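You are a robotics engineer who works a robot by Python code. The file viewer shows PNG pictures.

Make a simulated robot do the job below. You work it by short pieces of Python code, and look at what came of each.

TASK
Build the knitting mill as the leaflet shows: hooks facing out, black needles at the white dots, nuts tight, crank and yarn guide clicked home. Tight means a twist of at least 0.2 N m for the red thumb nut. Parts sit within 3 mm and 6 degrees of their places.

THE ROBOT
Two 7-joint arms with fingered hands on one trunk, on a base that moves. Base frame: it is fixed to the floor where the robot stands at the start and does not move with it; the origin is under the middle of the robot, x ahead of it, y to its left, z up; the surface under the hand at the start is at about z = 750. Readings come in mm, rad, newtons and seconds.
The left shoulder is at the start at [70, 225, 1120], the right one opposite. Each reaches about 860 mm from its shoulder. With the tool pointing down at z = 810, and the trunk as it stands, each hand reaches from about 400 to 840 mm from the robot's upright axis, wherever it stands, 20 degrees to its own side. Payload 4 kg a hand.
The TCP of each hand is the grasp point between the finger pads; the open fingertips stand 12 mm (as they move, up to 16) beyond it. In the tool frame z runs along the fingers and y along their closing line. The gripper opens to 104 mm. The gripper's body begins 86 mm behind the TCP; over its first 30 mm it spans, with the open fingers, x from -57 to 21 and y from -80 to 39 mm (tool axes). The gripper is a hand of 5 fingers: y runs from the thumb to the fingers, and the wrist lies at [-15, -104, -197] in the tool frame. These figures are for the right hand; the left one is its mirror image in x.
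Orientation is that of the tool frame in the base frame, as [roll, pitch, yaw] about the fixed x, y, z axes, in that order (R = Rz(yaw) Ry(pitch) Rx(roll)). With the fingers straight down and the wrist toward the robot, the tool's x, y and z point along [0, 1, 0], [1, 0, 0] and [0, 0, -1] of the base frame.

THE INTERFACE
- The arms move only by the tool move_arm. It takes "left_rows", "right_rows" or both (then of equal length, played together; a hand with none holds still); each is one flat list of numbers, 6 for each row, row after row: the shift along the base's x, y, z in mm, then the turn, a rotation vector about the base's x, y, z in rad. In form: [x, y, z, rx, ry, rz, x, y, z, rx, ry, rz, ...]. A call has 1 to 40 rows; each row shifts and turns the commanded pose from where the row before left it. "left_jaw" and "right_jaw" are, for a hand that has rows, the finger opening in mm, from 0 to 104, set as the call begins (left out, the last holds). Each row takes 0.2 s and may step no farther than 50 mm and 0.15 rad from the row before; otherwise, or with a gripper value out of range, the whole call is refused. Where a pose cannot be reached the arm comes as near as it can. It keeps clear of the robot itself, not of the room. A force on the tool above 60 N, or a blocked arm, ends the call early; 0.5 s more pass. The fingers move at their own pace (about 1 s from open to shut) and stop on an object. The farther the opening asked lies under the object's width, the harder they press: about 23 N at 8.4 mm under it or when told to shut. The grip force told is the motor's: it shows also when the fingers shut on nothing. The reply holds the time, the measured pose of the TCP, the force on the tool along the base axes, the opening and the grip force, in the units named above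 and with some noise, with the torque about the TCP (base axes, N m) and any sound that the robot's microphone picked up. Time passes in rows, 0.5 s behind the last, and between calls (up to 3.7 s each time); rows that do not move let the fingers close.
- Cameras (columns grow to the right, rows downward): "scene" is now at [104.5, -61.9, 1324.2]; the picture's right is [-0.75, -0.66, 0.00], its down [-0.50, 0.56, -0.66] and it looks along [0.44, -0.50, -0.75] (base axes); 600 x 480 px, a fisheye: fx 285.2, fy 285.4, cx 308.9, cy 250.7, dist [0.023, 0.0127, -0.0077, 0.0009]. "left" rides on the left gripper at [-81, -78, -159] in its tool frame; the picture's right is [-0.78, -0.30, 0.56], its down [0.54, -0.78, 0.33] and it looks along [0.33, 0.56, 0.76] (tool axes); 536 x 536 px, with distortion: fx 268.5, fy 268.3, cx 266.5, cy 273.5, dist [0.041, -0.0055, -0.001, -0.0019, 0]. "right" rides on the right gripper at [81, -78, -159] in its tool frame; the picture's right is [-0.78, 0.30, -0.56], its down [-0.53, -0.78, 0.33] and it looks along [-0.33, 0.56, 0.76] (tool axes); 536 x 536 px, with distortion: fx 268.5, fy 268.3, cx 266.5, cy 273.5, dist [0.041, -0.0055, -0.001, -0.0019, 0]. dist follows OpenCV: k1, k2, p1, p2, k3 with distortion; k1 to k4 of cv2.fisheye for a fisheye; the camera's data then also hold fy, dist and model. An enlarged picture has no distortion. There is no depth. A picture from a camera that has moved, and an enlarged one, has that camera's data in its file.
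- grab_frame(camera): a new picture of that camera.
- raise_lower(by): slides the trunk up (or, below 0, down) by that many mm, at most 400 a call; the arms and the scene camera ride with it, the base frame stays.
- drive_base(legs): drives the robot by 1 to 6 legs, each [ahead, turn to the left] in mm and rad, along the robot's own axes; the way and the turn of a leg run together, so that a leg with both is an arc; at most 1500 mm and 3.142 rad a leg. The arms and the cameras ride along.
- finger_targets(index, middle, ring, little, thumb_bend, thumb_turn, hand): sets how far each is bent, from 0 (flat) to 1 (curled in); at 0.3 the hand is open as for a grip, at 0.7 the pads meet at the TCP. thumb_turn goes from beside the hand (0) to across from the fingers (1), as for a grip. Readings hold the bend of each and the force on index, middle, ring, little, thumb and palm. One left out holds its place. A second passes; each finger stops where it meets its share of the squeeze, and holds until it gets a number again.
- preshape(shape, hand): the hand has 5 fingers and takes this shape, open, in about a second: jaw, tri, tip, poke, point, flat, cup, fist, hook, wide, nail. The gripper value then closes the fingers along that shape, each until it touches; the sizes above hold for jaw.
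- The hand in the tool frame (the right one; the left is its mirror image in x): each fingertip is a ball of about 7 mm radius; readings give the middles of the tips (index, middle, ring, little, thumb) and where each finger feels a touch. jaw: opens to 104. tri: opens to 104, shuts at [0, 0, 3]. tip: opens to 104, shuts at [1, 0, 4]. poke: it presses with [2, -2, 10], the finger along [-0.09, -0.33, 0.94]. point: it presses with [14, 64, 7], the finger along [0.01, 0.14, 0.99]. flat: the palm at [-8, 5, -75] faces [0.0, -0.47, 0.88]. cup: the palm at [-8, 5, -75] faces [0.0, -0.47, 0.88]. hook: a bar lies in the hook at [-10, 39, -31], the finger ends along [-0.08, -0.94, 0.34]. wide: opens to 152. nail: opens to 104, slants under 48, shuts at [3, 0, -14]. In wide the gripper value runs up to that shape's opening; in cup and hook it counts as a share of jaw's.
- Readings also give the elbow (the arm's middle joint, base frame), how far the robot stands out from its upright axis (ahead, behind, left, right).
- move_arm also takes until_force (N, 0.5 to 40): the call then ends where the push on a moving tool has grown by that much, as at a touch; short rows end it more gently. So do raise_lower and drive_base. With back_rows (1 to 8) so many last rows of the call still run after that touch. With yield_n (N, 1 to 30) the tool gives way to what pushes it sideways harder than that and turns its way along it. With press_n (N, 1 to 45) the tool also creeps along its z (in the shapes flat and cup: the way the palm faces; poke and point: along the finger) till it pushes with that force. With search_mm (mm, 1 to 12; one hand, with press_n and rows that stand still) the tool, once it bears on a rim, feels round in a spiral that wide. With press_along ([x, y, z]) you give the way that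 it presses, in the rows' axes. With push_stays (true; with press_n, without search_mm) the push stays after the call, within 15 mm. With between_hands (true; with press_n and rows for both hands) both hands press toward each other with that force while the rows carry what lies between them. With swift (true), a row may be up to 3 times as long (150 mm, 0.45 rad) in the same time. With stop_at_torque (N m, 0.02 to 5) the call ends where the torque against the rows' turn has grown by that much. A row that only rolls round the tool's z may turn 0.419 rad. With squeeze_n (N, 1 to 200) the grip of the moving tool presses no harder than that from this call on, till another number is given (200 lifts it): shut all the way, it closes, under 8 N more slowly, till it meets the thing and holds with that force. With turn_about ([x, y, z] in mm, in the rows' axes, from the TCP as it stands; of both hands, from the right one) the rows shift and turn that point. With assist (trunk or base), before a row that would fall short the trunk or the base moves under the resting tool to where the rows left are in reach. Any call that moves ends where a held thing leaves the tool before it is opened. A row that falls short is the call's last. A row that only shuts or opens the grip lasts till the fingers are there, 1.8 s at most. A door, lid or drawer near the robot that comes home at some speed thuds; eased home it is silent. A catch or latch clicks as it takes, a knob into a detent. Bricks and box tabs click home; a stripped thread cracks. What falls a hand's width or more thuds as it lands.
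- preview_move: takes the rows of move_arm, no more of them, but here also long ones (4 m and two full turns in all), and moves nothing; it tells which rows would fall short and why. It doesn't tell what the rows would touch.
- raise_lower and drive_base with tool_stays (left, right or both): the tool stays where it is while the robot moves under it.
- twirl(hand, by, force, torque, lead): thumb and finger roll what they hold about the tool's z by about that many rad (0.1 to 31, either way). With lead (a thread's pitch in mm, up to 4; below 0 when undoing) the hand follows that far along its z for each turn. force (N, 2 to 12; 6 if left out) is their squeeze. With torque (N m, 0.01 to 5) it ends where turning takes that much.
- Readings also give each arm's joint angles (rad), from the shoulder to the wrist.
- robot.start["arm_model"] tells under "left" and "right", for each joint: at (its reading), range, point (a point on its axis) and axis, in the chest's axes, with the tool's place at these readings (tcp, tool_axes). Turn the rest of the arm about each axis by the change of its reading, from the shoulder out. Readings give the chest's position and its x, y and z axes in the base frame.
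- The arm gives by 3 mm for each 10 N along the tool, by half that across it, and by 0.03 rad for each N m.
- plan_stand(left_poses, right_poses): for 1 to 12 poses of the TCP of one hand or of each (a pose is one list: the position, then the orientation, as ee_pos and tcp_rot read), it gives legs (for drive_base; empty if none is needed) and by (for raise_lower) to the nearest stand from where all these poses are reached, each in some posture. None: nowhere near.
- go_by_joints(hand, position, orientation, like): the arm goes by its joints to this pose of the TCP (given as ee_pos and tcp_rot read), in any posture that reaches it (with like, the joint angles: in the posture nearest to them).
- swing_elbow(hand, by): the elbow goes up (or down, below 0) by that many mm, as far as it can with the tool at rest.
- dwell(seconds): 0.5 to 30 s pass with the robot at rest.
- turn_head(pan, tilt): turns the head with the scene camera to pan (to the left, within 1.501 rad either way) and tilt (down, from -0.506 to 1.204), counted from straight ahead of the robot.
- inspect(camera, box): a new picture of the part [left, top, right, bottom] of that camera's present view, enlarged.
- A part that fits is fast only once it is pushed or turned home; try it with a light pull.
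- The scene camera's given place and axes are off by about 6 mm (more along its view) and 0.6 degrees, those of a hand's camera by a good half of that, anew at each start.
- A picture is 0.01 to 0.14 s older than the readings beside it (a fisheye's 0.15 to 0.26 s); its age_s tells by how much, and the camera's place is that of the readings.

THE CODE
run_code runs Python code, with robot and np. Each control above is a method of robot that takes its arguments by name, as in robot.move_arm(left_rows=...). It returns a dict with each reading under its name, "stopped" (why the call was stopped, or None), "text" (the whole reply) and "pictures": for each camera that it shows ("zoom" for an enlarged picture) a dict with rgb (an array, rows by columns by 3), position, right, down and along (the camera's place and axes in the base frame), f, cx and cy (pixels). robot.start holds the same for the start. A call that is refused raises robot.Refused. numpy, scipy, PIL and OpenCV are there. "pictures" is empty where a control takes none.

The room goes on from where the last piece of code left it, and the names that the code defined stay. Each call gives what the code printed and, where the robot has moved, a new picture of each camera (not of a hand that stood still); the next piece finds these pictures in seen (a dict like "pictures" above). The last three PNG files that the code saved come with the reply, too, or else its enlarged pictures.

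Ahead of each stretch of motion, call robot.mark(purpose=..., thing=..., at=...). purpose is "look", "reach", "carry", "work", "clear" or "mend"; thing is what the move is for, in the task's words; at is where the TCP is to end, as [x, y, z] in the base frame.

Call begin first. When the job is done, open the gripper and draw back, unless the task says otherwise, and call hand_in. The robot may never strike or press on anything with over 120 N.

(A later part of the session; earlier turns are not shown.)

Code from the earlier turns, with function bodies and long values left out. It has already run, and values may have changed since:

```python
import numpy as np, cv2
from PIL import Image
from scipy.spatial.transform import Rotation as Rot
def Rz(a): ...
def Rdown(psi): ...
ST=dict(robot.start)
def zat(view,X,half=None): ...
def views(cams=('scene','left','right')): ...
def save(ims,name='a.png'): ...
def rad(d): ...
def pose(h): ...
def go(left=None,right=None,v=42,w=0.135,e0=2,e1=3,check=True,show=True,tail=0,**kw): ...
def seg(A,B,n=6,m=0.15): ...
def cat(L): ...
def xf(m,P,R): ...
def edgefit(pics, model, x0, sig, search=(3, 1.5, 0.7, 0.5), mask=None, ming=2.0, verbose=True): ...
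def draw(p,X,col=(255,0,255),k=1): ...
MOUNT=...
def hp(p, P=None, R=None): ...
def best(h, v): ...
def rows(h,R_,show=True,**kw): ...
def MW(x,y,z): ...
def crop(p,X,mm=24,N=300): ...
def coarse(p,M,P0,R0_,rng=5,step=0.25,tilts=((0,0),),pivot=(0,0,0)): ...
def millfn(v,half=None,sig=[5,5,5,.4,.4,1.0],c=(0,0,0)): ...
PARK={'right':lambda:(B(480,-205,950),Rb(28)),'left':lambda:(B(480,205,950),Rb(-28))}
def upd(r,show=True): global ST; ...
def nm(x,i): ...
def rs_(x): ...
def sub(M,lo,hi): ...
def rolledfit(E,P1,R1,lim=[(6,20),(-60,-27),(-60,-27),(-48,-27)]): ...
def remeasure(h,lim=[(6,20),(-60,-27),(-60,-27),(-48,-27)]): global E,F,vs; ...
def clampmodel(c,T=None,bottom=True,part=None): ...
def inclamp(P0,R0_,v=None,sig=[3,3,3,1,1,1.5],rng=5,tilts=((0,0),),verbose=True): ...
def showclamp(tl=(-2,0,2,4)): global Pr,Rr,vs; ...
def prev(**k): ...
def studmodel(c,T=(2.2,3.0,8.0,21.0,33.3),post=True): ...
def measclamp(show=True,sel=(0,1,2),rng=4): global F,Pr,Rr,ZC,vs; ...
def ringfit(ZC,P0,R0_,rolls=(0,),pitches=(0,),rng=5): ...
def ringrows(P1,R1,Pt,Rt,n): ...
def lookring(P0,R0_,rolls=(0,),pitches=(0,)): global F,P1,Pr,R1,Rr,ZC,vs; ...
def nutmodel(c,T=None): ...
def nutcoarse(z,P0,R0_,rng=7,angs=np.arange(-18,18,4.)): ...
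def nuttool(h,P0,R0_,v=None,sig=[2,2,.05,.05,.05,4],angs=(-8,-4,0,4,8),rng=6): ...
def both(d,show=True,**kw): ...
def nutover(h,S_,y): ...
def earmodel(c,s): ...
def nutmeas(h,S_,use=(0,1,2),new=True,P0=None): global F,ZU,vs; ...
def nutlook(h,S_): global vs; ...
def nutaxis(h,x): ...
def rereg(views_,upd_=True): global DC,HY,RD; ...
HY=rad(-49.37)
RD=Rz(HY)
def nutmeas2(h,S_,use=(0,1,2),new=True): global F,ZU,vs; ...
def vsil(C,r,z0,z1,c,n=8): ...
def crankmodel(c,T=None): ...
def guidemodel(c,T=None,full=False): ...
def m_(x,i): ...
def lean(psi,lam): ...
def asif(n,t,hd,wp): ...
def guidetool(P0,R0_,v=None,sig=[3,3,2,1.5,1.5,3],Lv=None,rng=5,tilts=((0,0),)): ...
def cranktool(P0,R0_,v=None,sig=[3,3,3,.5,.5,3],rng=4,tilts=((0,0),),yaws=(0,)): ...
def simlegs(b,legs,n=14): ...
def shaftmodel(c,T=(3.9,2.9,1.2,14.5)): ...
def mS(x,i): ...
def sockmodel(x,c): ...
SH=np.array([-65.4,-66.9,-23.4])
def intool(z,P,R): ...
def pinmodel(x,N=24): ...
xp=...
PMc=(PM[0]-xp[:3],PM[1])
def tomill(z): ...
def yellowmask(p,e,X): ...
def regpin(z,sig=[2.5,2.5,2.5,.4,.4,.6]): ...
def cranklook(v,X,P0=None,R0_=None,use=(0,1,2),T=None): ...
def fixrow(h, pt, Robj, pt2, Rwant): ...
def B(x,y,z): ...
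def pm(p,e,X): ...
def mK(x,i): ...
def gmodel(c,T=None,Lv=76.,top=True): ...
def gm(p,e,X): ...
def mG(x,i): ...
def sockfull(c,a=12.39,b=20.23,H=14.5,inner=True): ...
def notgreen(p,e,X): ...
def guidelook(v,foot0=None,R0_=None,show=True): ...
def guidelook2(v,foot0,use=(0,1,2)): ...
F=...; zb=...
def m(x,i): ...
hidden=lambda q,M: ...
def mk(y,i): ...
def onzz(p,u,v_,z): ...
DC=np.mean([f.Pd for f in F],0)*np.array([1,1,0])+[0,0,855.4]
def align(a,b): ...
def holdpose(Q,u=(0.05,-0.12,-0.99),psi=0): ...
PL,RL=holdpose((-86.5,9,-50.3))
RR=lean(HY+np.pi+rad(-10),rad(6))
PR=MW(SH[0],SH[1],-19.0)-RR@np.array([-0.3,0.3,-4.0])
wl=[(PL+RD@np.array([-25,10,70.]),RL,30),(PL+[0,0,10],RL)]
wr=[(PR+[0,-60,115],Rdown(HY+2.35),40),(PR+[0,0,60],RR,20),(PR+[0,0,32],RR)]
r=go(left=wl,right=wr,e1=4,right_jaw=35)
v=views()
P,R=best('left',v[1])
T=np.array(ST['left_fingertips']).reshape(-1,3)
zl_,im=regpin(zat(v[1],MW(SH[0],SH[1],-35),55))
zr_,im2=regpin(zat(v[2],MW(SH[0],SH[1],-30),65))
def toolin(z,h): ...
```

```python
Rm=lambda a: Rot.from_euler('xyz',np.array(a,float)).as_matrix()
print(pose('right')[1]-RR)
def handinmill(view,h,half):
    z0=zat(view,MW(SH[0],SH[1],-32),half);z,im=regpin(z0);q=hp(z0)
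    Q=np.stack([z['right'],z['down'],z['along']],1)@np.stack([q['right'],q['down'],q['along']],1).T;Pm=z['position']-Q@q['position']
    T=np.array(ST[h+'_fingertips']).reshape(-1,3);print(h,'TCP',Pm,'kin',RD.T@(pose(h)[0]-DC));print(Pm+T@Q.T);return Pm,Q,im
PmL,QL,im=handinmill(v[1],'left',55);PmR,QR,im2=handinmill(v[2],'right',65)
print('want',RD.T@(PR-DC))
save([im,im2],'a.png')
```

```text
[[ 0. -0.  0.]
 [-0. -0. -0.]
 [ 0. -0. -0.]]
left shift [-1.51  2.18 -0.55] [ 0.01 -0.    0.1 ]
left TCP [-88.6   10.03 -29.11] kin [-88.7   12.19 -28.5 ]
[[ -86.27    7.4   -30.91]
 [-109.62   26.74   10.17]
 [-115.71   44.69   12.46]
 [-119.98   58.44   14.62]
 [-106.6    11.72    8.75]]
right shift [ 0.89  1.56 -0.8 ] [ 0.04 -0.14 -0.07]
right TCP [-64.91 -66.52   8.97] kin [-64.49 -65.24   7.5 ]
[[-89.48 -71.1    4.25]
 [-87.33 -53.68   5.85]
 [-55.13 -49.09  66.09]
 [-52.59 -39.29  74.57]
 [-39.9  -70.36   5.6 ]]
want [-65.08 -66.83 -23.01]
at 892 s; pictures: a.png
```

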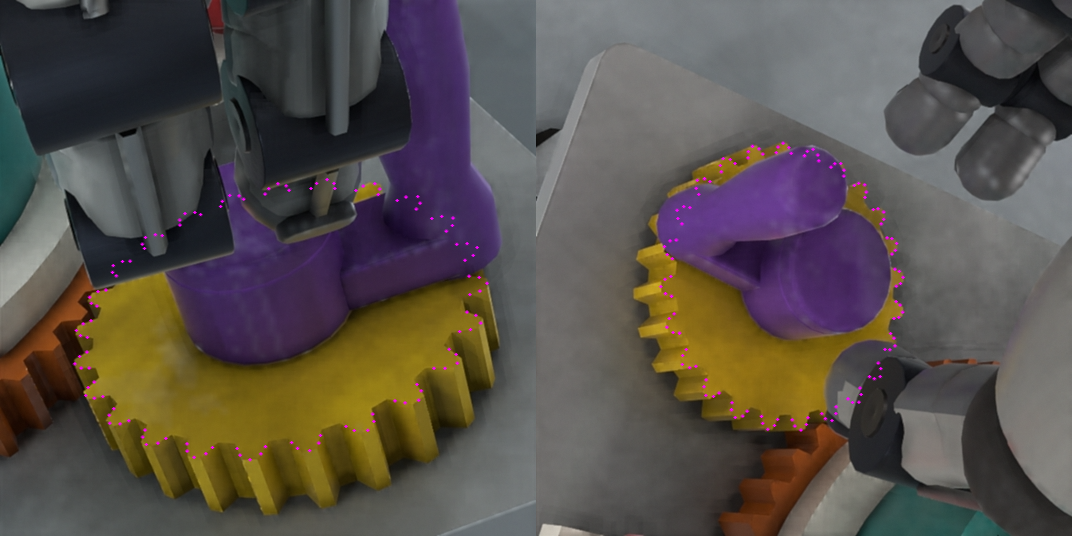

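```python
dR_=RD@(np.array([-65.2,-66.9,-23.6])-PmR);w5=np.array([.2,.3,.25,.17,.08])
r=both({'left':[[0,0,-10.5*k,0,0,0] for k in w5],'right':[list(dR_*k)+[0,0,0] for k in w5]})
if abs(r['right_ft_force'][2])<3 and abs(r['left_ft_force'][2])<8:
    r=rows('left',[[0,0,0]]*4,press_n=34,press_along=[0,0,-1],push_stays=True)
    print(r['text'][-600:]);print(r['left_fingertips'],r.get('left_touch'))
v=views()
PmL,QL,im=handinmill(v[1],'left',55);PmR,QR,im2=handinmill(v[2],'right',65)
save([zat(v[0],MW(-80,-25,-10),60)['rgb'],zat(v[1],MW(-80,-25,-25),110)['rgb'],im2],'a.png')
```

```text
t=893.6 stopped=None base=[363.7, 595.6, 0.213] chest=[363.9, 596.0, 1116.0]
 left: [904.3, 809.4, 814.7] yaw=-44.4 tilt=25.1 F=[1.2, 0.4, -0.4] T=[0.02, -0.02, -0.02] gap=0.0 grip=0.0 ff=[0.0, 0.1, 0.1, 0.0, 0.0, 0.0] q=[1.08, 0.81, -1.35, 1.52, 2.07, -0.59, -0.75]
 right: [859.3, 740.0, 830.8] yaw=120.7 tilt=5.9 F=[0.3, 0.7, -0.1] T=[0.05, -0.01, 0.0] gap=33.0 grip=0.1 ff=[0.0, 0.0, 0.0, 0.1, 0.0, 0.0] q=[1.42, 0.36, -1.62, 1.44, 1.92, -0.97, -1.02]
 left joints allow a turn about the tool's z of: [2.443, -0.175] | right joints allow a turn about the tool's z of: [0.524, -2.269]
t=894.9 stopped=None base=[363.6, 595.6, 0.213] chest=[359.3, 594.6, 1117.6]
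 left: [903.9, 808.1, 812.8] yaw=-44.4 tilt=26.1 F=[-2.5, 2.2, 26.6] T=[-0.09, -0.16, -0.04] gap=0.0 grip=0.1 ff=[26.7, 0.0, 0.1, 0.1, 0.0, 0.0] q=[1.04, 0.8, -1.32, 1.51, 2.09, -0.58, -0.8]
 left joints allow a turn about the tool's z of: [2.269, -0.175]
1, 0.1, 0.0, 0.0]
right_fingertips: [[9.2, 23.4, 3.8], [-8.4, 24.3, 4.0], [-24.6, -6.6, -54.9], [-35.5, -7.4, -62.3], [-0.2, -25.3, 3.4]]
right_joint angles: [1.417, 0.365, -1.618, 1.442, 1.918, -0.972, -1.021]
right_elbow: [804.6, 356.9, 1069.4]
left joints allow a turn about the tool's z of: [2.269, -0.175]
trunk travel left (down, up): [-610.0, 330.0]
robot x, y, heading: [363.6, 595.6, 0.213]
stands out: [637.0, 270.0, 523.0, 391.0]
chest position: [359.3, 594.6, 1117.6]
chest axes: [[0.9787, 0.2052, 0.0034], [-0.2052, 0.9787, 0.0002], [-0.0033, -0.0009, 1.0]]
head pan, tilt: [0.002, 0.85]
[[-2.1, -0.3, 3.4], [8.2, -4.0, -46.7], [25.3, -7.4, -54.5], [38.3, -9.5, -60.7], [-6.2, -2.9, -41.4]] [[3.7, 3.9, 9.0], None, None, None, None]
left shift [-0.82  1.99 -1.26] [0.01 0.01 0.03]
left TCP [-87.62  10.82 -42.35] kin [-87.27  12.02 -42.6 ]
[[ -86.55    8.1   -45.1 ]
 [-109.85   27.31   -3.65]
 [-116.05   45.24   -1.46]
 [-120.42   58.96    0.64]
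 [-106.76   12.3    -5.04]]
right shift [ 0.88  1.93 -0.45] [ 0.06 -0.35 -0.17]
right TCP [-66.04 -70.72 -21.66] kin [-65.37 -69.49 -23.3 ]
[[-90.61 -75.3  -26.36]
 [-88.47 -57.88 -24.71]
 [-56.2  -53.45  35.51]
 [-53.66 -43.68  44.01]
 [-41.03 -74.54 -25.07]]
at 895 s; pictures: scene, right, left, a.png
```

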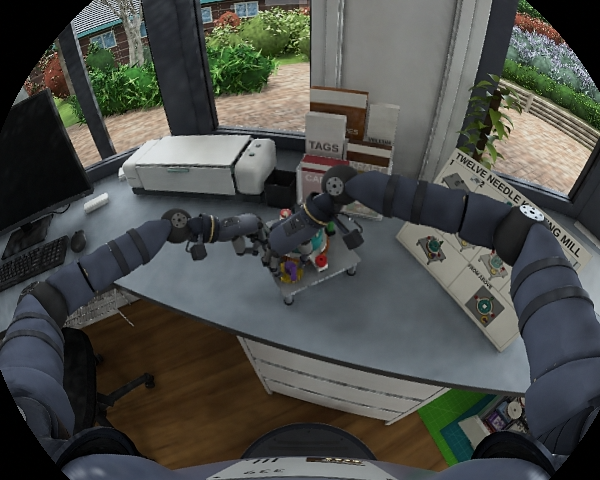

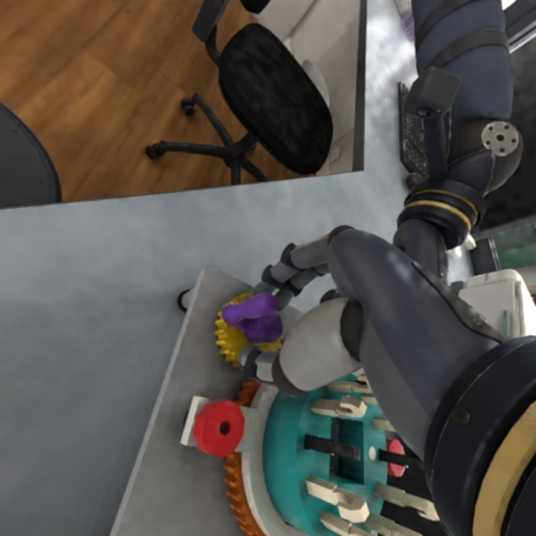

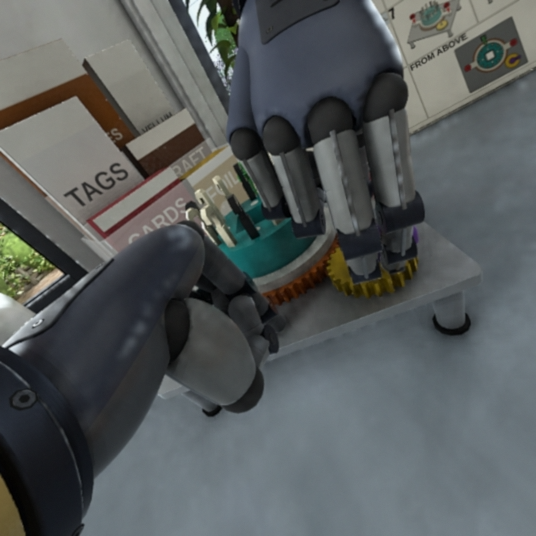

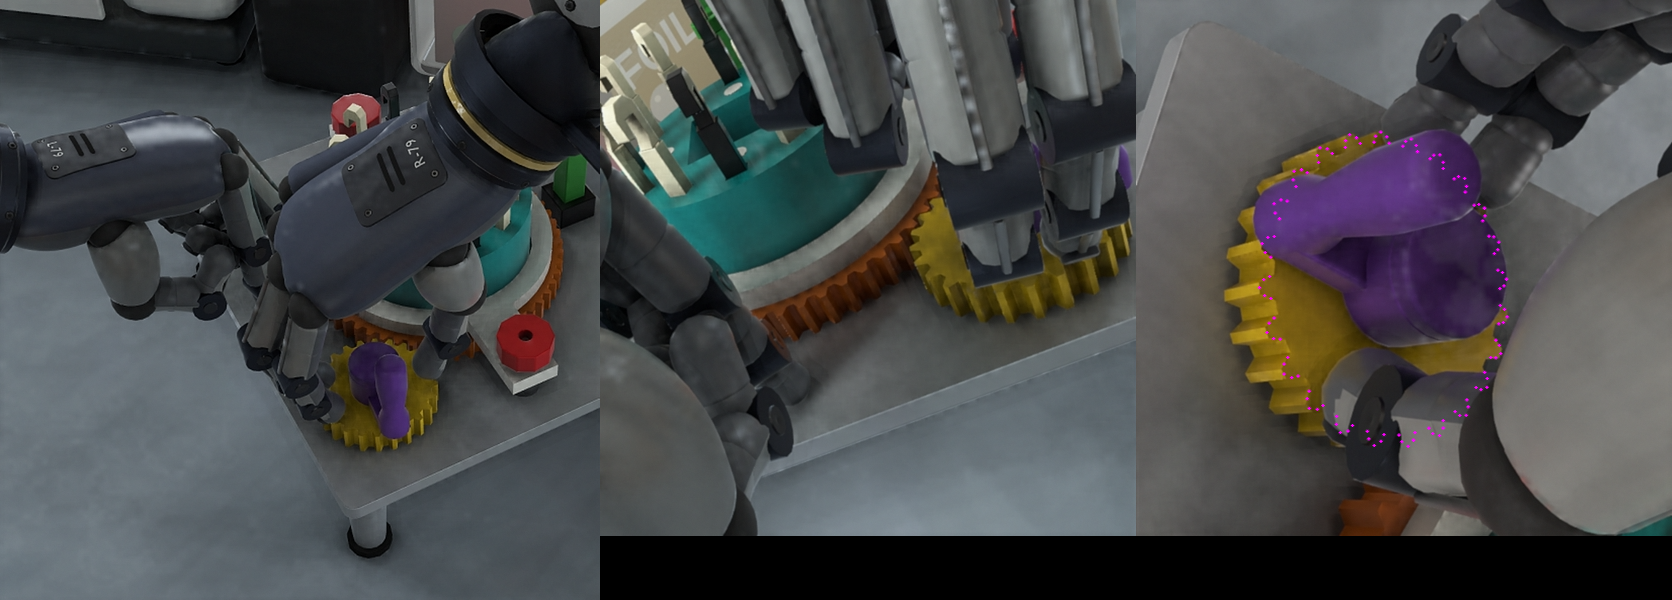

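```python
d_=RD@(np.array([-65.2,-66.2,-23.8])-PmR)
r=rows('right',[list(d_*.6),list(d_*.4)]);print('left F',r['left_ft_force'])
v=views();PmR,QR,im2=handinmill(v[2],'right',65);save([im2],'a.png')
```

```text
t=896.6 stopped=None base=[363.6, 595.6, 0.213] chest=[358.6, 594.6, 1115.8]
 right: [862.8, 741.5, 829.8] yaw=120.7 tilt=6.2 F=[-0.9, -0.6, 2.3] T=[0.05, 0.09, -0.03] gap=33.5 grip=0.1 ff=[2.6, 0.1, 0.0, 0.0, 0.0, 0.1] q=[1.41, 0.35, -1.61, 1.4, 1.93, -0.98, -1.05]
 right joints allow a turn about the tool's z of: [0.524, -2.094]
left F [-2.0, 0.0, 31.9]
right shift [ 0.91 -1.73 -4.16] [ 0.22  0.15 -0.19]
right TCP [-65.73 -60.87 -19.39] kin [-63.49 -62.54 -25.6 ]
[[-91.88 -65.44 -24.2 ]
 [-88.17 -48.09 -22.56]
 [-56.18 -43.45  37.78]
 [-53.69 -33.65  46.26]
 [-40.7  -64.65 -22.68]]
at 897 s; pictures: scene, right, a.png
```

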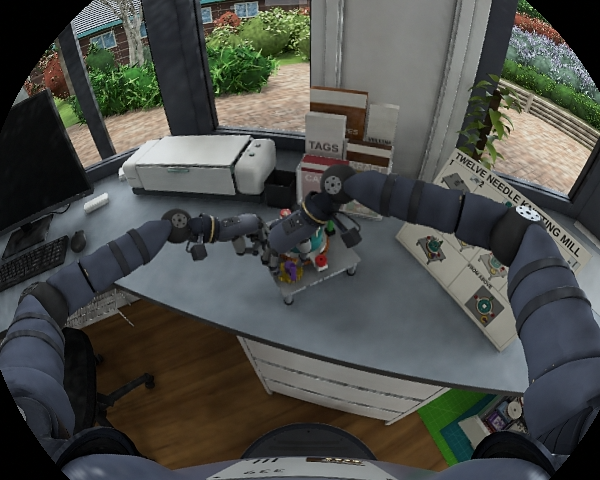

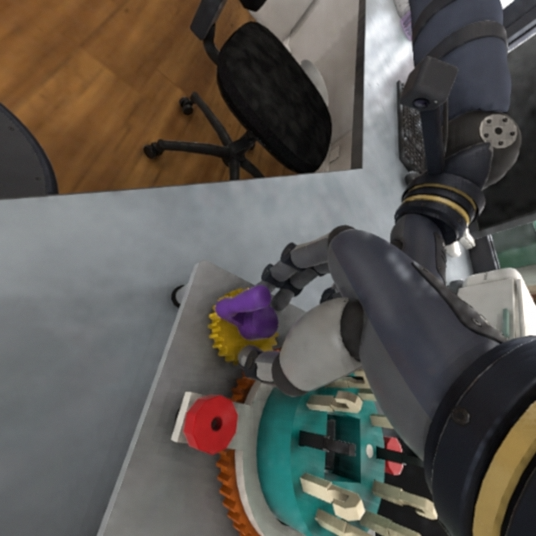

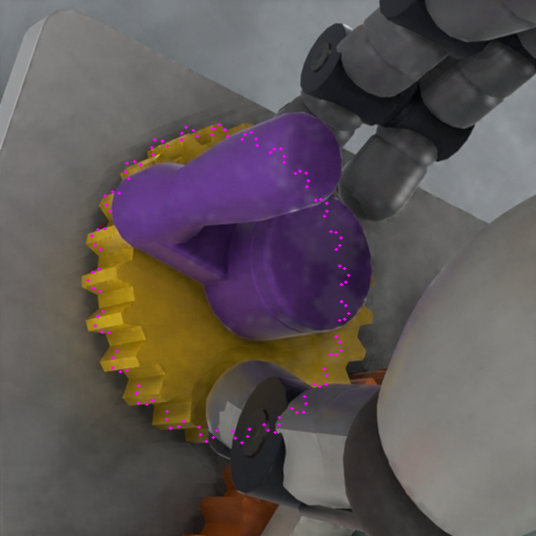

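```python
print(ST.get('right_touch'))
CK=np.array([11.9,18.25,24.8,6.89,27.5,6.65,8.5])
P,R=pose('right');RKnow=RD@Rz(rad(-96.2));Rk1=R.T@RKnow;Pk1=R.T@(MW(SH[0],SH[1],-19)-P);print(Pk1)
Pk2,Rk2,im=cranktool(Pk1,Rk1,v[2],sig=[3,3,1.5,.3,.3,.4],rng=4);print(Pk2,'hub in mill from TCP',RD.T@R@Pk2)
zs=zat(v[0],MW(SH[0],SH[1],-20),40)
save([im,zs['rgb']],'a.png')
```

```text
[[13.9, 25.8, 11.7], None, None, None, None]
[ 3.88  1.13 -7.06]
[ 3.27 -0.45 -5.98] hub in mill from TCP [-0.22 -3.92  5.6 ]
at 897 s; pictures: a.png
```

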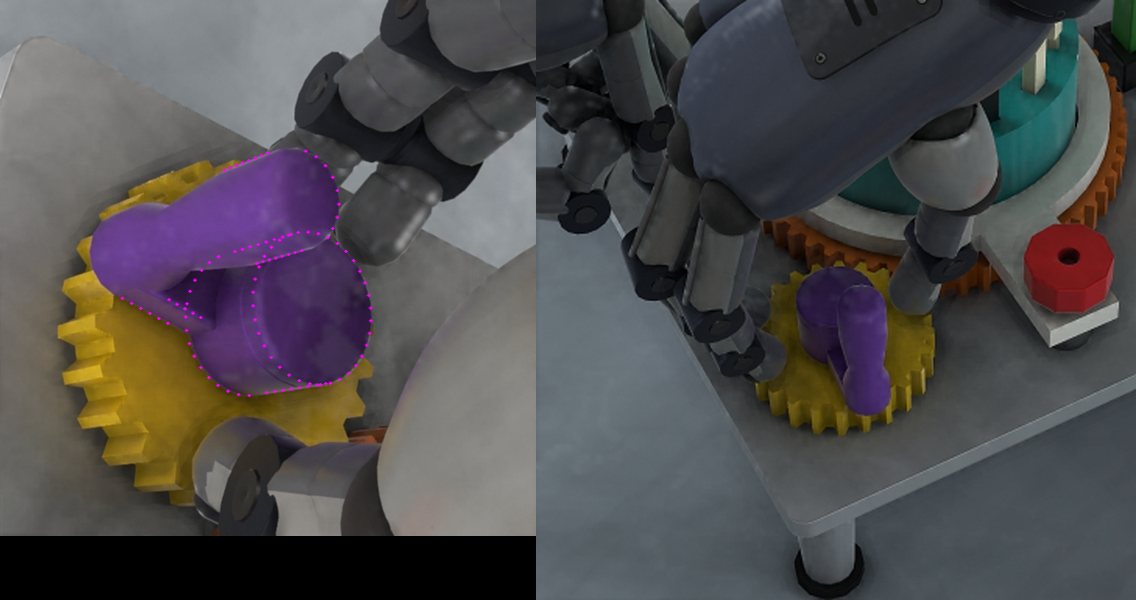

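```python
d_=RD@np.array([0,-3.8,2.0])
r=rows('right',[list(d_*[.5,.5,1]),list(d_*[.5,.5,0])]);print('left F',r['left_ft_force'])
v=views(('right',));P,R=pose('right')
Pk2,Rk2,im=cranktool(np.array([-.3,0,-4]),R.T@RKnow,v[0],sig=[3,3,1.5,.3,.3,.4],rng=4);off=RD.T@R@Pk2;print(Pk2,off)
if np.hypot(*off[:2])<2.2:
    d_=RD@np.r_[off[:2]*.7,0]
    r=rows('right',[list(d_)]+[[0,0,0]]*6,jaw=0,squeeze_n=24);print('left F',r['left_ft_force'],r.get('right_touch'),r.get('right_mean force'))
save([im],'a.png')
```

```text
t=897.5 stopped=None base=[363.6, 595.6, 0.213] chest=[358.5, 594.9, 1115.7]
 right: [858.2, 739.4, 831.2] yaw=120.6 tilt=6.1 F=[0.0, -0.4, 0.3] T=[-0.02, 0.01, -0.02] gap=34.8 grip=0.1 ff=[0.0, 0.0, 0.1, 0.0, 0.0, 0.0] q=[1.41, 0.36, -1.61, 1.42, 1.92, -0.98, -1.03]
 right joints allow a turn about the tool's z of: [0.524, -2.094]
left F [-6.4, 2.2, 33.7]
[-0.58  0.22 -4.67] [-0.22  0.12  4.71]
t=900.0 stopped=None base=[363.6, 595.6, 0.213] chest=[358.6, 595.0, 1116.1]
 right: [857.8, 739.0, 831.3] yaw=120.5 tilt=6.1 F=[0.3, -1.6, 0.0] T=[-0.02, 0.0, -0.08] gap=13.0 grip=22.9 ff=[10.5, 10.6, 0.0, 0.0, 22.4, 0.0] q=[1.41, 0.36, -1.61, 1.42, 1.92, -0.98, -1.03]
 right joints allow a turn about the tool's z of: [0.524, -2.094]
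left F [-8.4, 5.8, 34.9] [[7.5, 9.5, 4.0], [-7.5, 9.1, 3.9], None, None, [-1.0, -12.2, 3.0]] [-0.48, -2.5, -0.06]
at 900 s; pictures: scene, right, a.png
```

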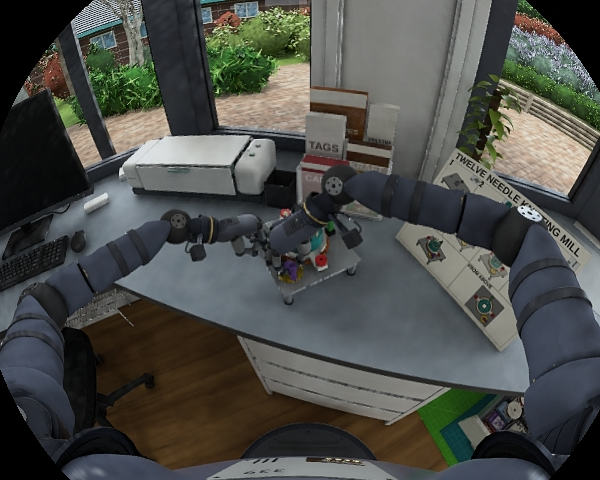

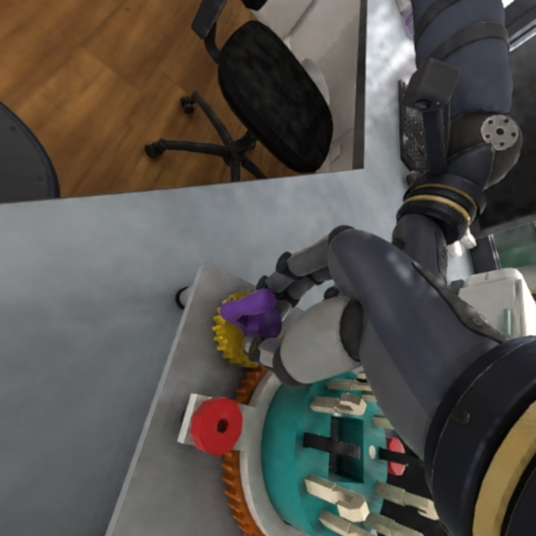

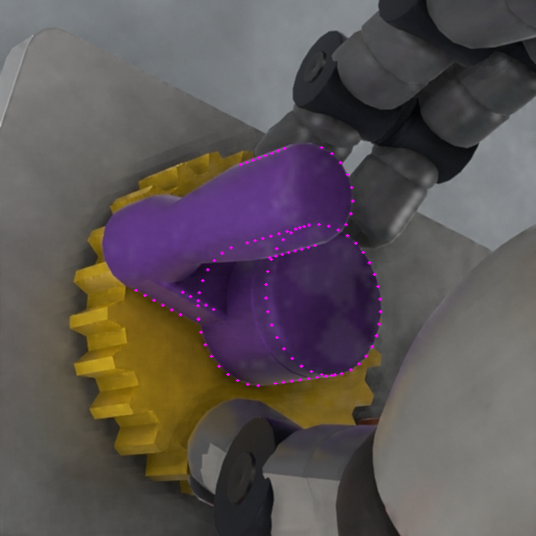

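```python
P0c=pose('right')[0].copy()
r=rows('right',[[0,0,1.2]]*6+[[0,0,0]]*2,until_force=15);print('left F',r['left_ft_force'],r.get('right_touch'),r.get('right_mean force'),pose('right')[0]-P0c)
v=views()
save([zat(v[0],MW(SH[0],SH[1],-20),45)['rgb'],zat(v[1],MW(-75,-55,-30),70)['rgb'],zat(v[2],MW(SH[0],SH[1],-22),60)['rgb']],'a.png')
```

```text
NOTE: heard: pop
t=901.8 stopped=None base=[363.6, 595.6, 0.213] chest=[358.5, 595.1, 1116.1]
 right: [859.9, 739.5, 838.1] yaw=120.6 tilt=6.1 F=[-1.3, -2.1, -1.0] T=[-0.04, 0.0, -0.01] gap=12.5 grip=23.1 ff=[10.4, 12.1, 0.0, 0.0, 22.4, 0.0] q=[1.42, 0.36, -1.6, 1.42, 1.92, -0.99, -1.03]
 right joints allow a turn about the tool's z of: [0.524, -2.094] | heard: pop
left F [-9.7, 6.4, 33.8] [[6.7, 8.1, 2.8], [-7.2, 9.9, 3.9], None, None, [-1.8, -11.4, 3.1]] [-0.82, -1.64, -1.11] [2.1 0.5 6.8]
at 902 s; pictures: scene, right, a.png
```

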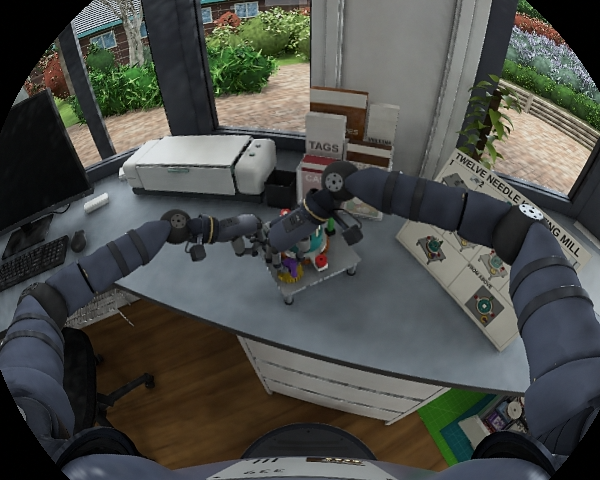

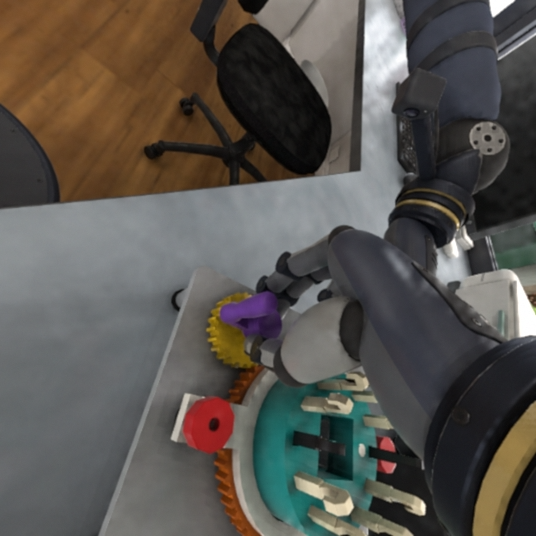

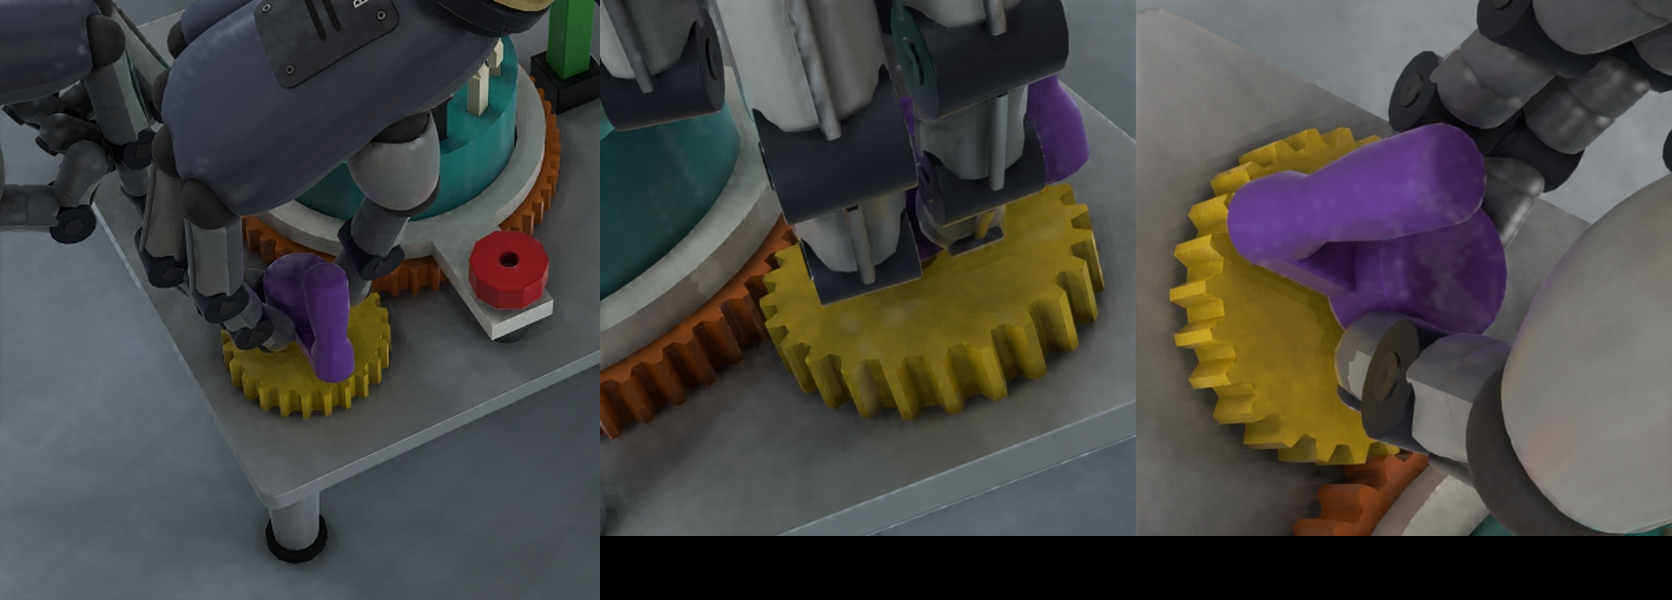

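```python
def regpin2(z,rng=3):
    q=tomill(z);cs=[(coarse(q,PMc,xp[:3],Rz(rad(a)),rng,.25),a) for a in(-3,-1.5,0,1.5,3)];(P1,R1,s),a=max(cs,key=lambda t:t[0][2])
    x=edgefit([q],lambda x,i:xf(PMc,x[:3],Rz(rad(x[3]))),[*P1,a],[2,2,2,3],search=(.8,.5,.4),mask=yellowmask,ming=1.5,verbose=False)
    im=draw(q,xf(PMc,x[:3],Rz(rad(x[3])))[0]);q['position']=q['position']-(x[:3]-xp[:3]);print(z['cam'],'shift',x[:3]-xp[:3],'phase',x[3]);return q,im
def cranklook2(v,z0,yaw0):
    X=MW(SH[0],SH[1],SH[2]+2);Zq=[regpin2(zat(v[0],X,40)),regpin2(zat(v[2],X,65))];zq=[a[0] for a in Zq];P0=np.r_[SH[:2],z0];R0_=Rz(rad(yaw0))
    def m_(x,i):
        return xf(crankmodel(R0_.T@(zq[i]['position']-P0)),x[:3],Rot.from_rotvec(rad(x[3:6])).as_matrix()@R0_)
    x=edgefit(zq,m_,[*P0,0,0,0],[1,1,3,1.5,1.5,5],search=(2.5,2,1.2,.7,.5,.4),mask=pm,ming=1)
    Q=Rot.from_rotvec(rad(x[3:6])).as_matrix()@R0_;bt=x[:3]-Q[:,2]*CK[1]
    print('bottom-SH',bt-SH,'tilt',np.degrees(Q[:2,2]),'yaw',np.degrees(np.arctan2(Q[1,0],Q[0,0])))
    save([draw(crop(q,x[:3]+[0,-8,-3],38,536),m_(x,i)[0]) for i,q in enumerate(zq)]+[a[1] for a in Zq],'a.png')
    return x[:3],Q,bt
Pc_,Rc_,bot=cranklook2(v,-12.5,-94)
```

```text
scene shift [-0.5   0.33  0.19] phase -2.3884053761978423
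right shift [ 0.85  1.73 -1.  ] phase -2.4161367733905346
fit [-66.2  -66.29 -10.29  -1.91  -0.53   2.95] sd [0.03 0.03 0.04 0.06 0.08 0.1 ] n 161 inl 94
bottom-SH [-0.61  0.01 -5.13] tilt [-0.58  1.9 ] yaw -91.05954735928889
at 902 s; pictures: none, as the robot has not moved
```

```python
def plateyaw(view,half=70):
    q=tomill(zat(view,MW(-10,-40,-50),half))
    M=cat([seg([-103.7,-104,0],[-103.7,-60,0],14,.02),seg([-92,-114.8,0],[88,-114.8,0],50,.02),seg([100.3,-104,0],[100.3,-20,0],24,.02)])
    x=edgefit([q],lambda x,i:xf(M,[x[0],x[1],-50.3],Rz(rad(x[2]))),[0,0,0],[3,3,3],search=(2.5,1.5,1,.6),ming=.8)
    return x,draw(q,xf(M,[x[0],x[1],-50.3],Rz(rad(x[2])))[0])
xpl,im=plateyaw(v[0])
a_=np.array(Image.open('a.png'))[:,:1072]
save([im,a_],'b.png')
```

```text
fit [-0.68  1.21  0.12] sd [0.04 0.02 0.02] n 88 inl 71
at 902 s; pictures: b.png
```

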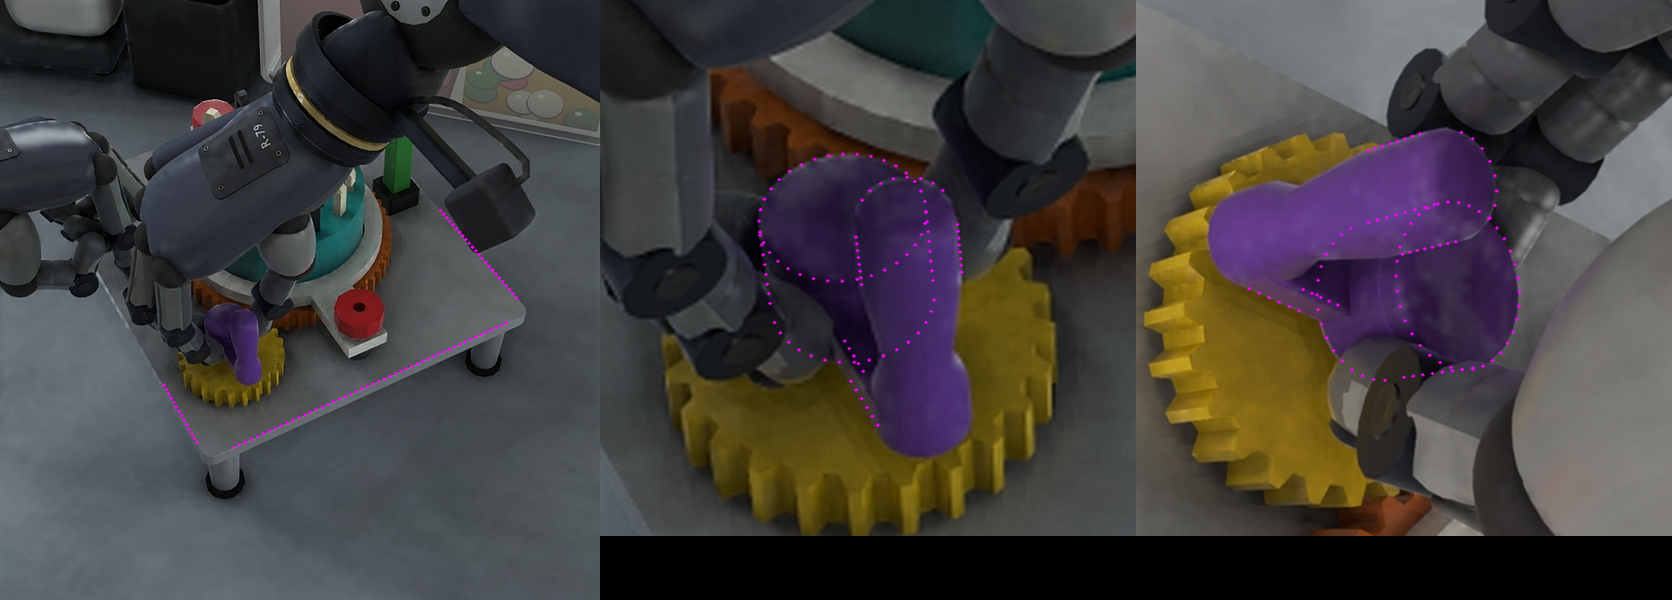

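```python
d_=RD@np.array([0.3,-0.6,-1.0]);P0c=pose('right')[0].copy()
r=rows('right',[list(d_)+[0,0,rad(1.3)]]+[[0,0,-2]]*3,until_force=3.5);print('left F',r['left_ft_force'],pose('right')[0]-P0c)
v=views();Pc_,Rc_,bot=cranklook2(v,-17,-90)
Image.open('a.png').crop((0,0,1072,536)).save('a.png')
```

```text
t=903.6 stopped=None base=[363.6, 595.6, 0.213] chest=[358.4, 595.4, 1116.1]
 right: [858.8, 738.4, 831.9] yaw=122.1 tilt=6.4 F=[-0.1, 0.3, 0.5] T=[0.0, -0.01, 0.0] gap=11.5 grip=23.6 ff=[10.1, 13.6, 0.1, 0.1, 21.1, 0.0] q=[1.4, 0.35, -1.6, 1.41, 1.92, -1.0, -1.07]
 right joints allow a turn about the tool's z of: [0.524, -2.094]
left F [-10.2, 5.8, 33.0] [-1.1 -1.1 -6.2]
scene shift [-0.1   1.43 -1.25] phase -2.3906399149434416
right shift [ 1.66  0.97 -0.65] phase -2.4624553509854468
fit [-65.85 -66.82 -17.73  -0.34  -0.87   0.44] sd [0.03 0.03 0.04 0.06 0.08 0.1 ] n 158 inl 87
bottom-SH [ -0.17  -0.03 -12.58] tilt [-0.87  0.34] yaw -89.56564897037457
at 904 s; pictures: scene, right, a.png
```

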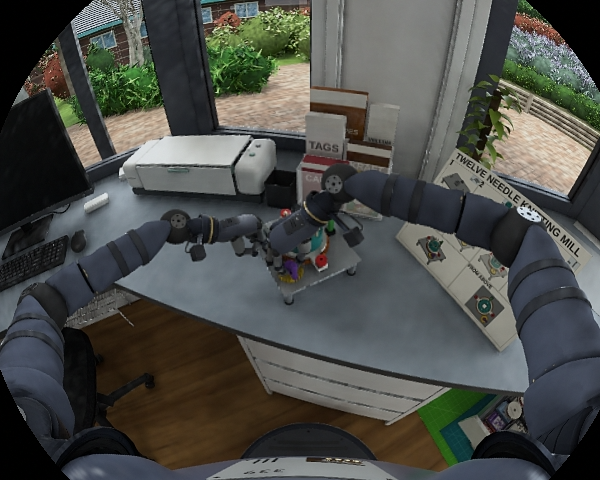

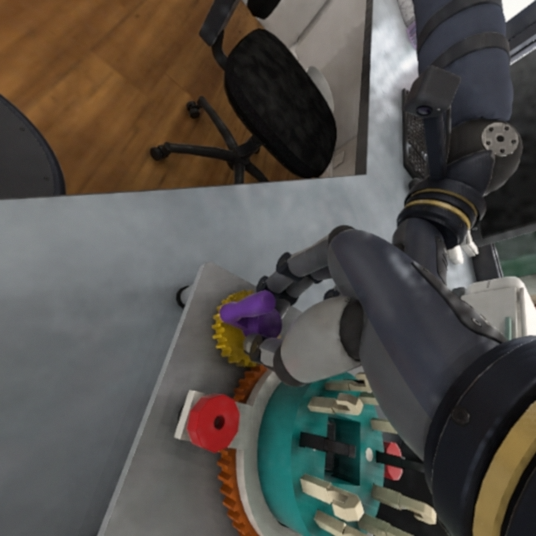

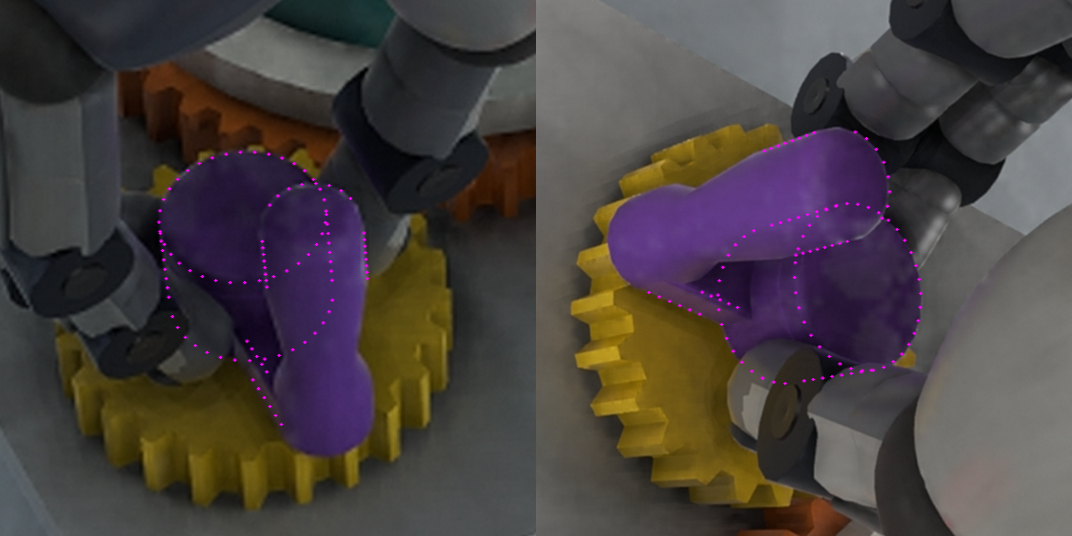

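```python
P0c=pose('right')[0].copy()
r=rows('right',[[0,0,-1]]*6+[[0,0,0]]*2,until_force=10);print('left F',r['left_ft_force'],pose('right')[0]-P0c,r.get('right_touch'),r.get('right_mean force'))
v=views();Pc_,Rc_,bot=cranklook2(v,-18.8,-90)
Image.open('a.png').crop((0,0,1072,536)).save('a.png')
```

```text
NOTE: heard: snap
t=905.3 stopped=None base=[363.6, 595.6, 0.213] chest=[356.4, 594.6, 1117.8]
 right: [857.3, 739.6, 829.4] yaw=121.9 tilt=6.3 F=[-0.8, -2.7, 7.4] T=[0.02, 0.1, 0.03] gap=11.6 grip=22.8 ff=[14.2, 12.7, 0.1, 0.0, 22.9, 0.0] q=[1.4, 0.35, -1.6, 1.4, 1.92, -1.0, -1.07]
 right joints allow a turn about the tool's z of: [0.524, -2.094] | heard: snap
left F [-9.1, 5.9, 33.3] [-1.5  1.2 -2.5] [[8.2, 10.6, 6.0], [-6.3, 9.8, 3.6], None, None, [-1.4, -12.3, 3.2]] [-1.19, -2.48, 8.71]
scene shift [-0.03  1.47 -1.17] phase -2.4349129536362124
right shift [ 1.03  0.54 -0.87] phase -2.471874676362999
fit [-65.84 -67.31 -18.4   -0.18  -0.4    0.03] sd [0.03 0.03 0.04 0.06 0.09 0.11] n 150 inl 99
bottom-SH [ -0.31  -0.47 -13.25] tilt [-0.4   0.18] yaw -89.97472744937362
at 905 s; pictures: scene, a.png
```

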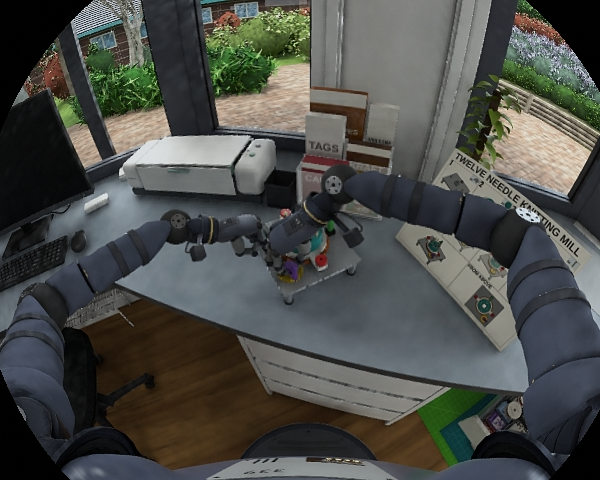

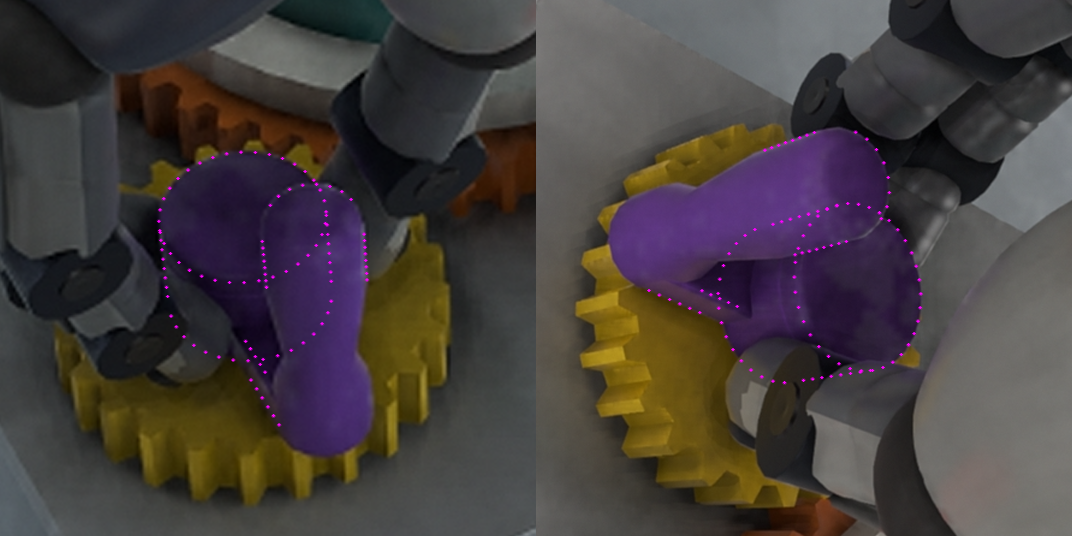

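```python
robot.mark(purpose='work',thing='crank',at=(pose('right')[0]+[0,0,2]).round().tolist())
r=rows('right',[[0,-.3,2],[0,-.3,2],[0,0,1.2],[0,0,0],[0,0,0],[0,0,0]]);print(r.get('right_mean force'))
f=r['right_mean force'][2]
if f>-2.0:
    r=rows('right',[[0,0,min(2.0,(f+2.8)*0.45)],[0,0,0],[0,0,0],[0,0,0]]);print(r.get('right_mean force'))
v=views();Pc_,Rc_,bot=cranklook2(v,-18.8,-90)
Image.open('a.png').crop((0,0,1072,536)).save('a.png')
```

```text
t=906.6 stopped=None base=[363.6, 595.6, 0.213] chest=[356.7, 595.1, 1117.7]
 right: [857.9, 739.3, 831.4] yaw=122.1 tilt=6.2 F=[-2.2, 0.0, 1.2] T=[0.03, 0.02, 0.04] gap=12.5 grip=23.4 ff=[11.0, 12.6, 0.0, 0.0, 20.8, 0.0] q=[1.4, 0.35, -1.6, 1.4, 1.92, -1.0, -1.07]
 right joints allow a turn about the tool's z of: [0.524, -2.094]
[-2.59, -0.02, 1.32]
t=907.5 stopped=None base=[363.6, 595.6, 0.213] chest=[358.0, 595.4, 1116.5]
 right: [858.0, 739.1, 831.7] yaw=122.2 tilt=6.1 F=[-3.1, 0.9, -1.5] T=[-0.01, 0.02, 0.08] gap=12.4 grip=23.7 ff=[10.5, 12.6, 0.0, 0.0, 20.4, 0.1] q=[1.4, 0.35, -1.6, 1.4, 1.92, -1.01, -1.07]
 right joints allow a turn about the tool's z of: [0.524, -2.094]
[-2.66, 1.06, -1.86]
scene shift [ 0.17  1.76 -1.74] phase -2.368280039315349
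right shift [ 0.35  2.28 -2.35] phase -2.3210481733921378
fit [-65.96 -67.34 -18.26  -0.26  -0.53   0.41] sd [0.03 0.03 0.04 0.06 0.09 0.11] n 158 inl 92
bottom-SH [ -0.39  -0.52 -13.11] tilt [-0.53  0.26] yaw -89.58787080139295
at 908 s; pictures: scene, a.png
```

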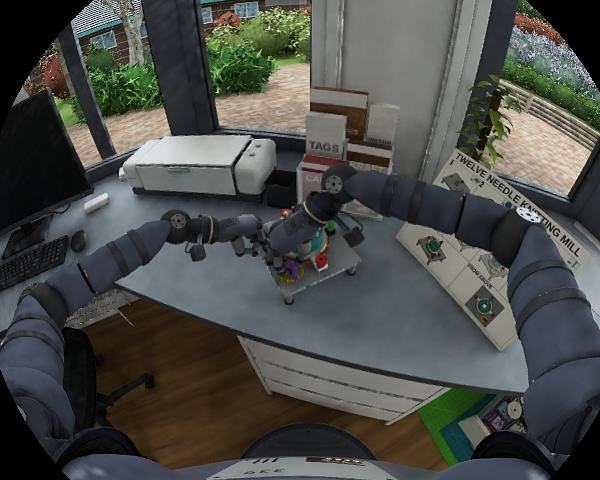

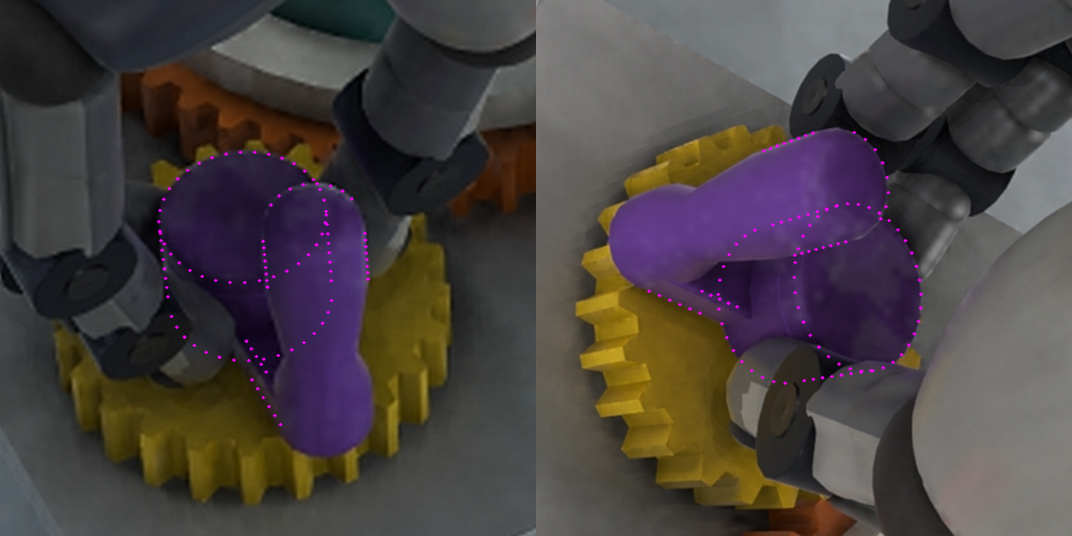

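```python
PpR,RpR=PARK['right']();PpL,RpL=PARK['left']()
robot.mark(purpose='clear',thing='crank',at=PpR.round().tolist())
r=rows('right',[[0,0,-0.6],[0,0,0],[0,0,0]],jaw=31)
if max(r['right_finger forces'])<1.5 and r['right_finger_gap']>26:
    r=both({'right':[[0,0,8,0,0,0],[0,0,14,0,0,0],[-2,0,16,0,0,0],[-2,0,16,0,0,0],[0,0,14,0,0,0]],
            'left':[[0,0,0,0,0,0],[-.5,.3,3,0,0,0],[-.5,.3,5,0,0,0],[0,0,7,0,0,0],[-2,1,12,0,0,0]]})
    P,R=pose('right');Pl,Rl=pose('left')
    r=go(right=[(P+[0,-70,45],Rdown(HY+2.35),40),(PpR,RpR)],left=[(Pl+RD@np.array([-30,10,50.]),None,30),(PpL,RpL)],right_jaw=45)
    v=views();F=[millfn(x) for x in v]
    for f in F: print(f.Pd-DC,np.degrees(np.arctan2(f.Rd[1,0],f.Rd[0,0])))
    zb=[f(zat(x,MW(0,0,-15),h)) for f,x,h in zip(F,v,(60,110,115))]
    save([z['rgb'] for z in zb],'a.png')
```

```text
t=909.2 stopped=None base=[363.6, 595.6, 0.213] chest=[358.1, 595.2, 1116.6]
 right: [859.4, 737.6, 831.4] yaw=122.1 tilt=6.3 F=[0.6, 0.8, 0.7] T=[0.02, 0.03, 0.01] gap=29.3 grip=0.1 ff=[0.0, 0.1, 0.0, 0.0, 0.0, 0.0] q=[1.4, 0.35, -1.59, 1.4, 1.92, -1.01, -1.07]
 right joints allow a turn about the tool's z of: [0.524, -2.094]
t=911.5 stopped=None base=[363.6, 595.6, 0.213] chest=[363.2, 596.1, 1112.4]
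 right: [855.1, 738.4, 899.9] yaw=122.0 tilt=6.1 F=[-0.4, 0.2, -0.9] T=[-0.04, 0.02, 0.03] gap=29.3 grip=0.2 ff=[0.0, 0.0, 0.0, 0.0, 0.0, 0.0] q=[1.54, 0.38, -1.57, 1.48, 1.99, -1.07, -0.97]
 left: [900.1, 810.2, 817.4] yaw=-44.3 tilt=25.0 F=[-0.1, 0.4, -0.2] T=[0.0, -0.02, 0.01] gap=0.0 grip=0.1 ff=[0.0, 0.0, 0.0, 0.1, 0.1, 0.1] q=[1.08, 0.83, -1.34, 1.54, 2.06, -0.6, -0.73]
 left joints allow a turn about the tool's z of: [2.443, -0.175] | right joints allow a turn about the tool's z of: [3.491, -2.269]
t=914.5 stopped=None base=[363.7, 595.6, 0.213] chest=[363.4, 595.6, 1120.8]
 left: [786.2, 894.9, 948.8] yaw=-16.6 tilt=0.2 F=[-0.3, -0.1, -0.1] T=[-0.01, 0.01, -0.01] gap=0.0 grip=0.1 ff=[0.0, 0.1, 0.0, 0.1, 0.0, 0.0] q=[1.59, 1.18, -1.5, 2.21, 1.28, -1.08, 0.6]
 right: [871.6, 492.1, 949.3] yaw=39.8 tilt=0.3 F=[-0.2, -0.1, 0.6] T=[-0.02, 0.0, 0.0] gap=42.0 grip=0.0 ff=[0.0, 0.1, 0.1, 0.0, 0.1, 0.0] q=[1.88, 1.17, -1.84, 2.21, 1.29, -0.97, 0.67]
 left joints allow a turn about the tool's z of: [3.491, -2.269] | right joints allow a turn about the tool's z of: [2.269, -3.491]
[-0.19  1.06  0.46] -49.27349266723104
[-0.29  1.61 -0.18] -49.53861430509014
[ 1.65 -0.02  0.71] -49.34944926230434
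at 914 s; pictures: scene, right, left, a.png
```

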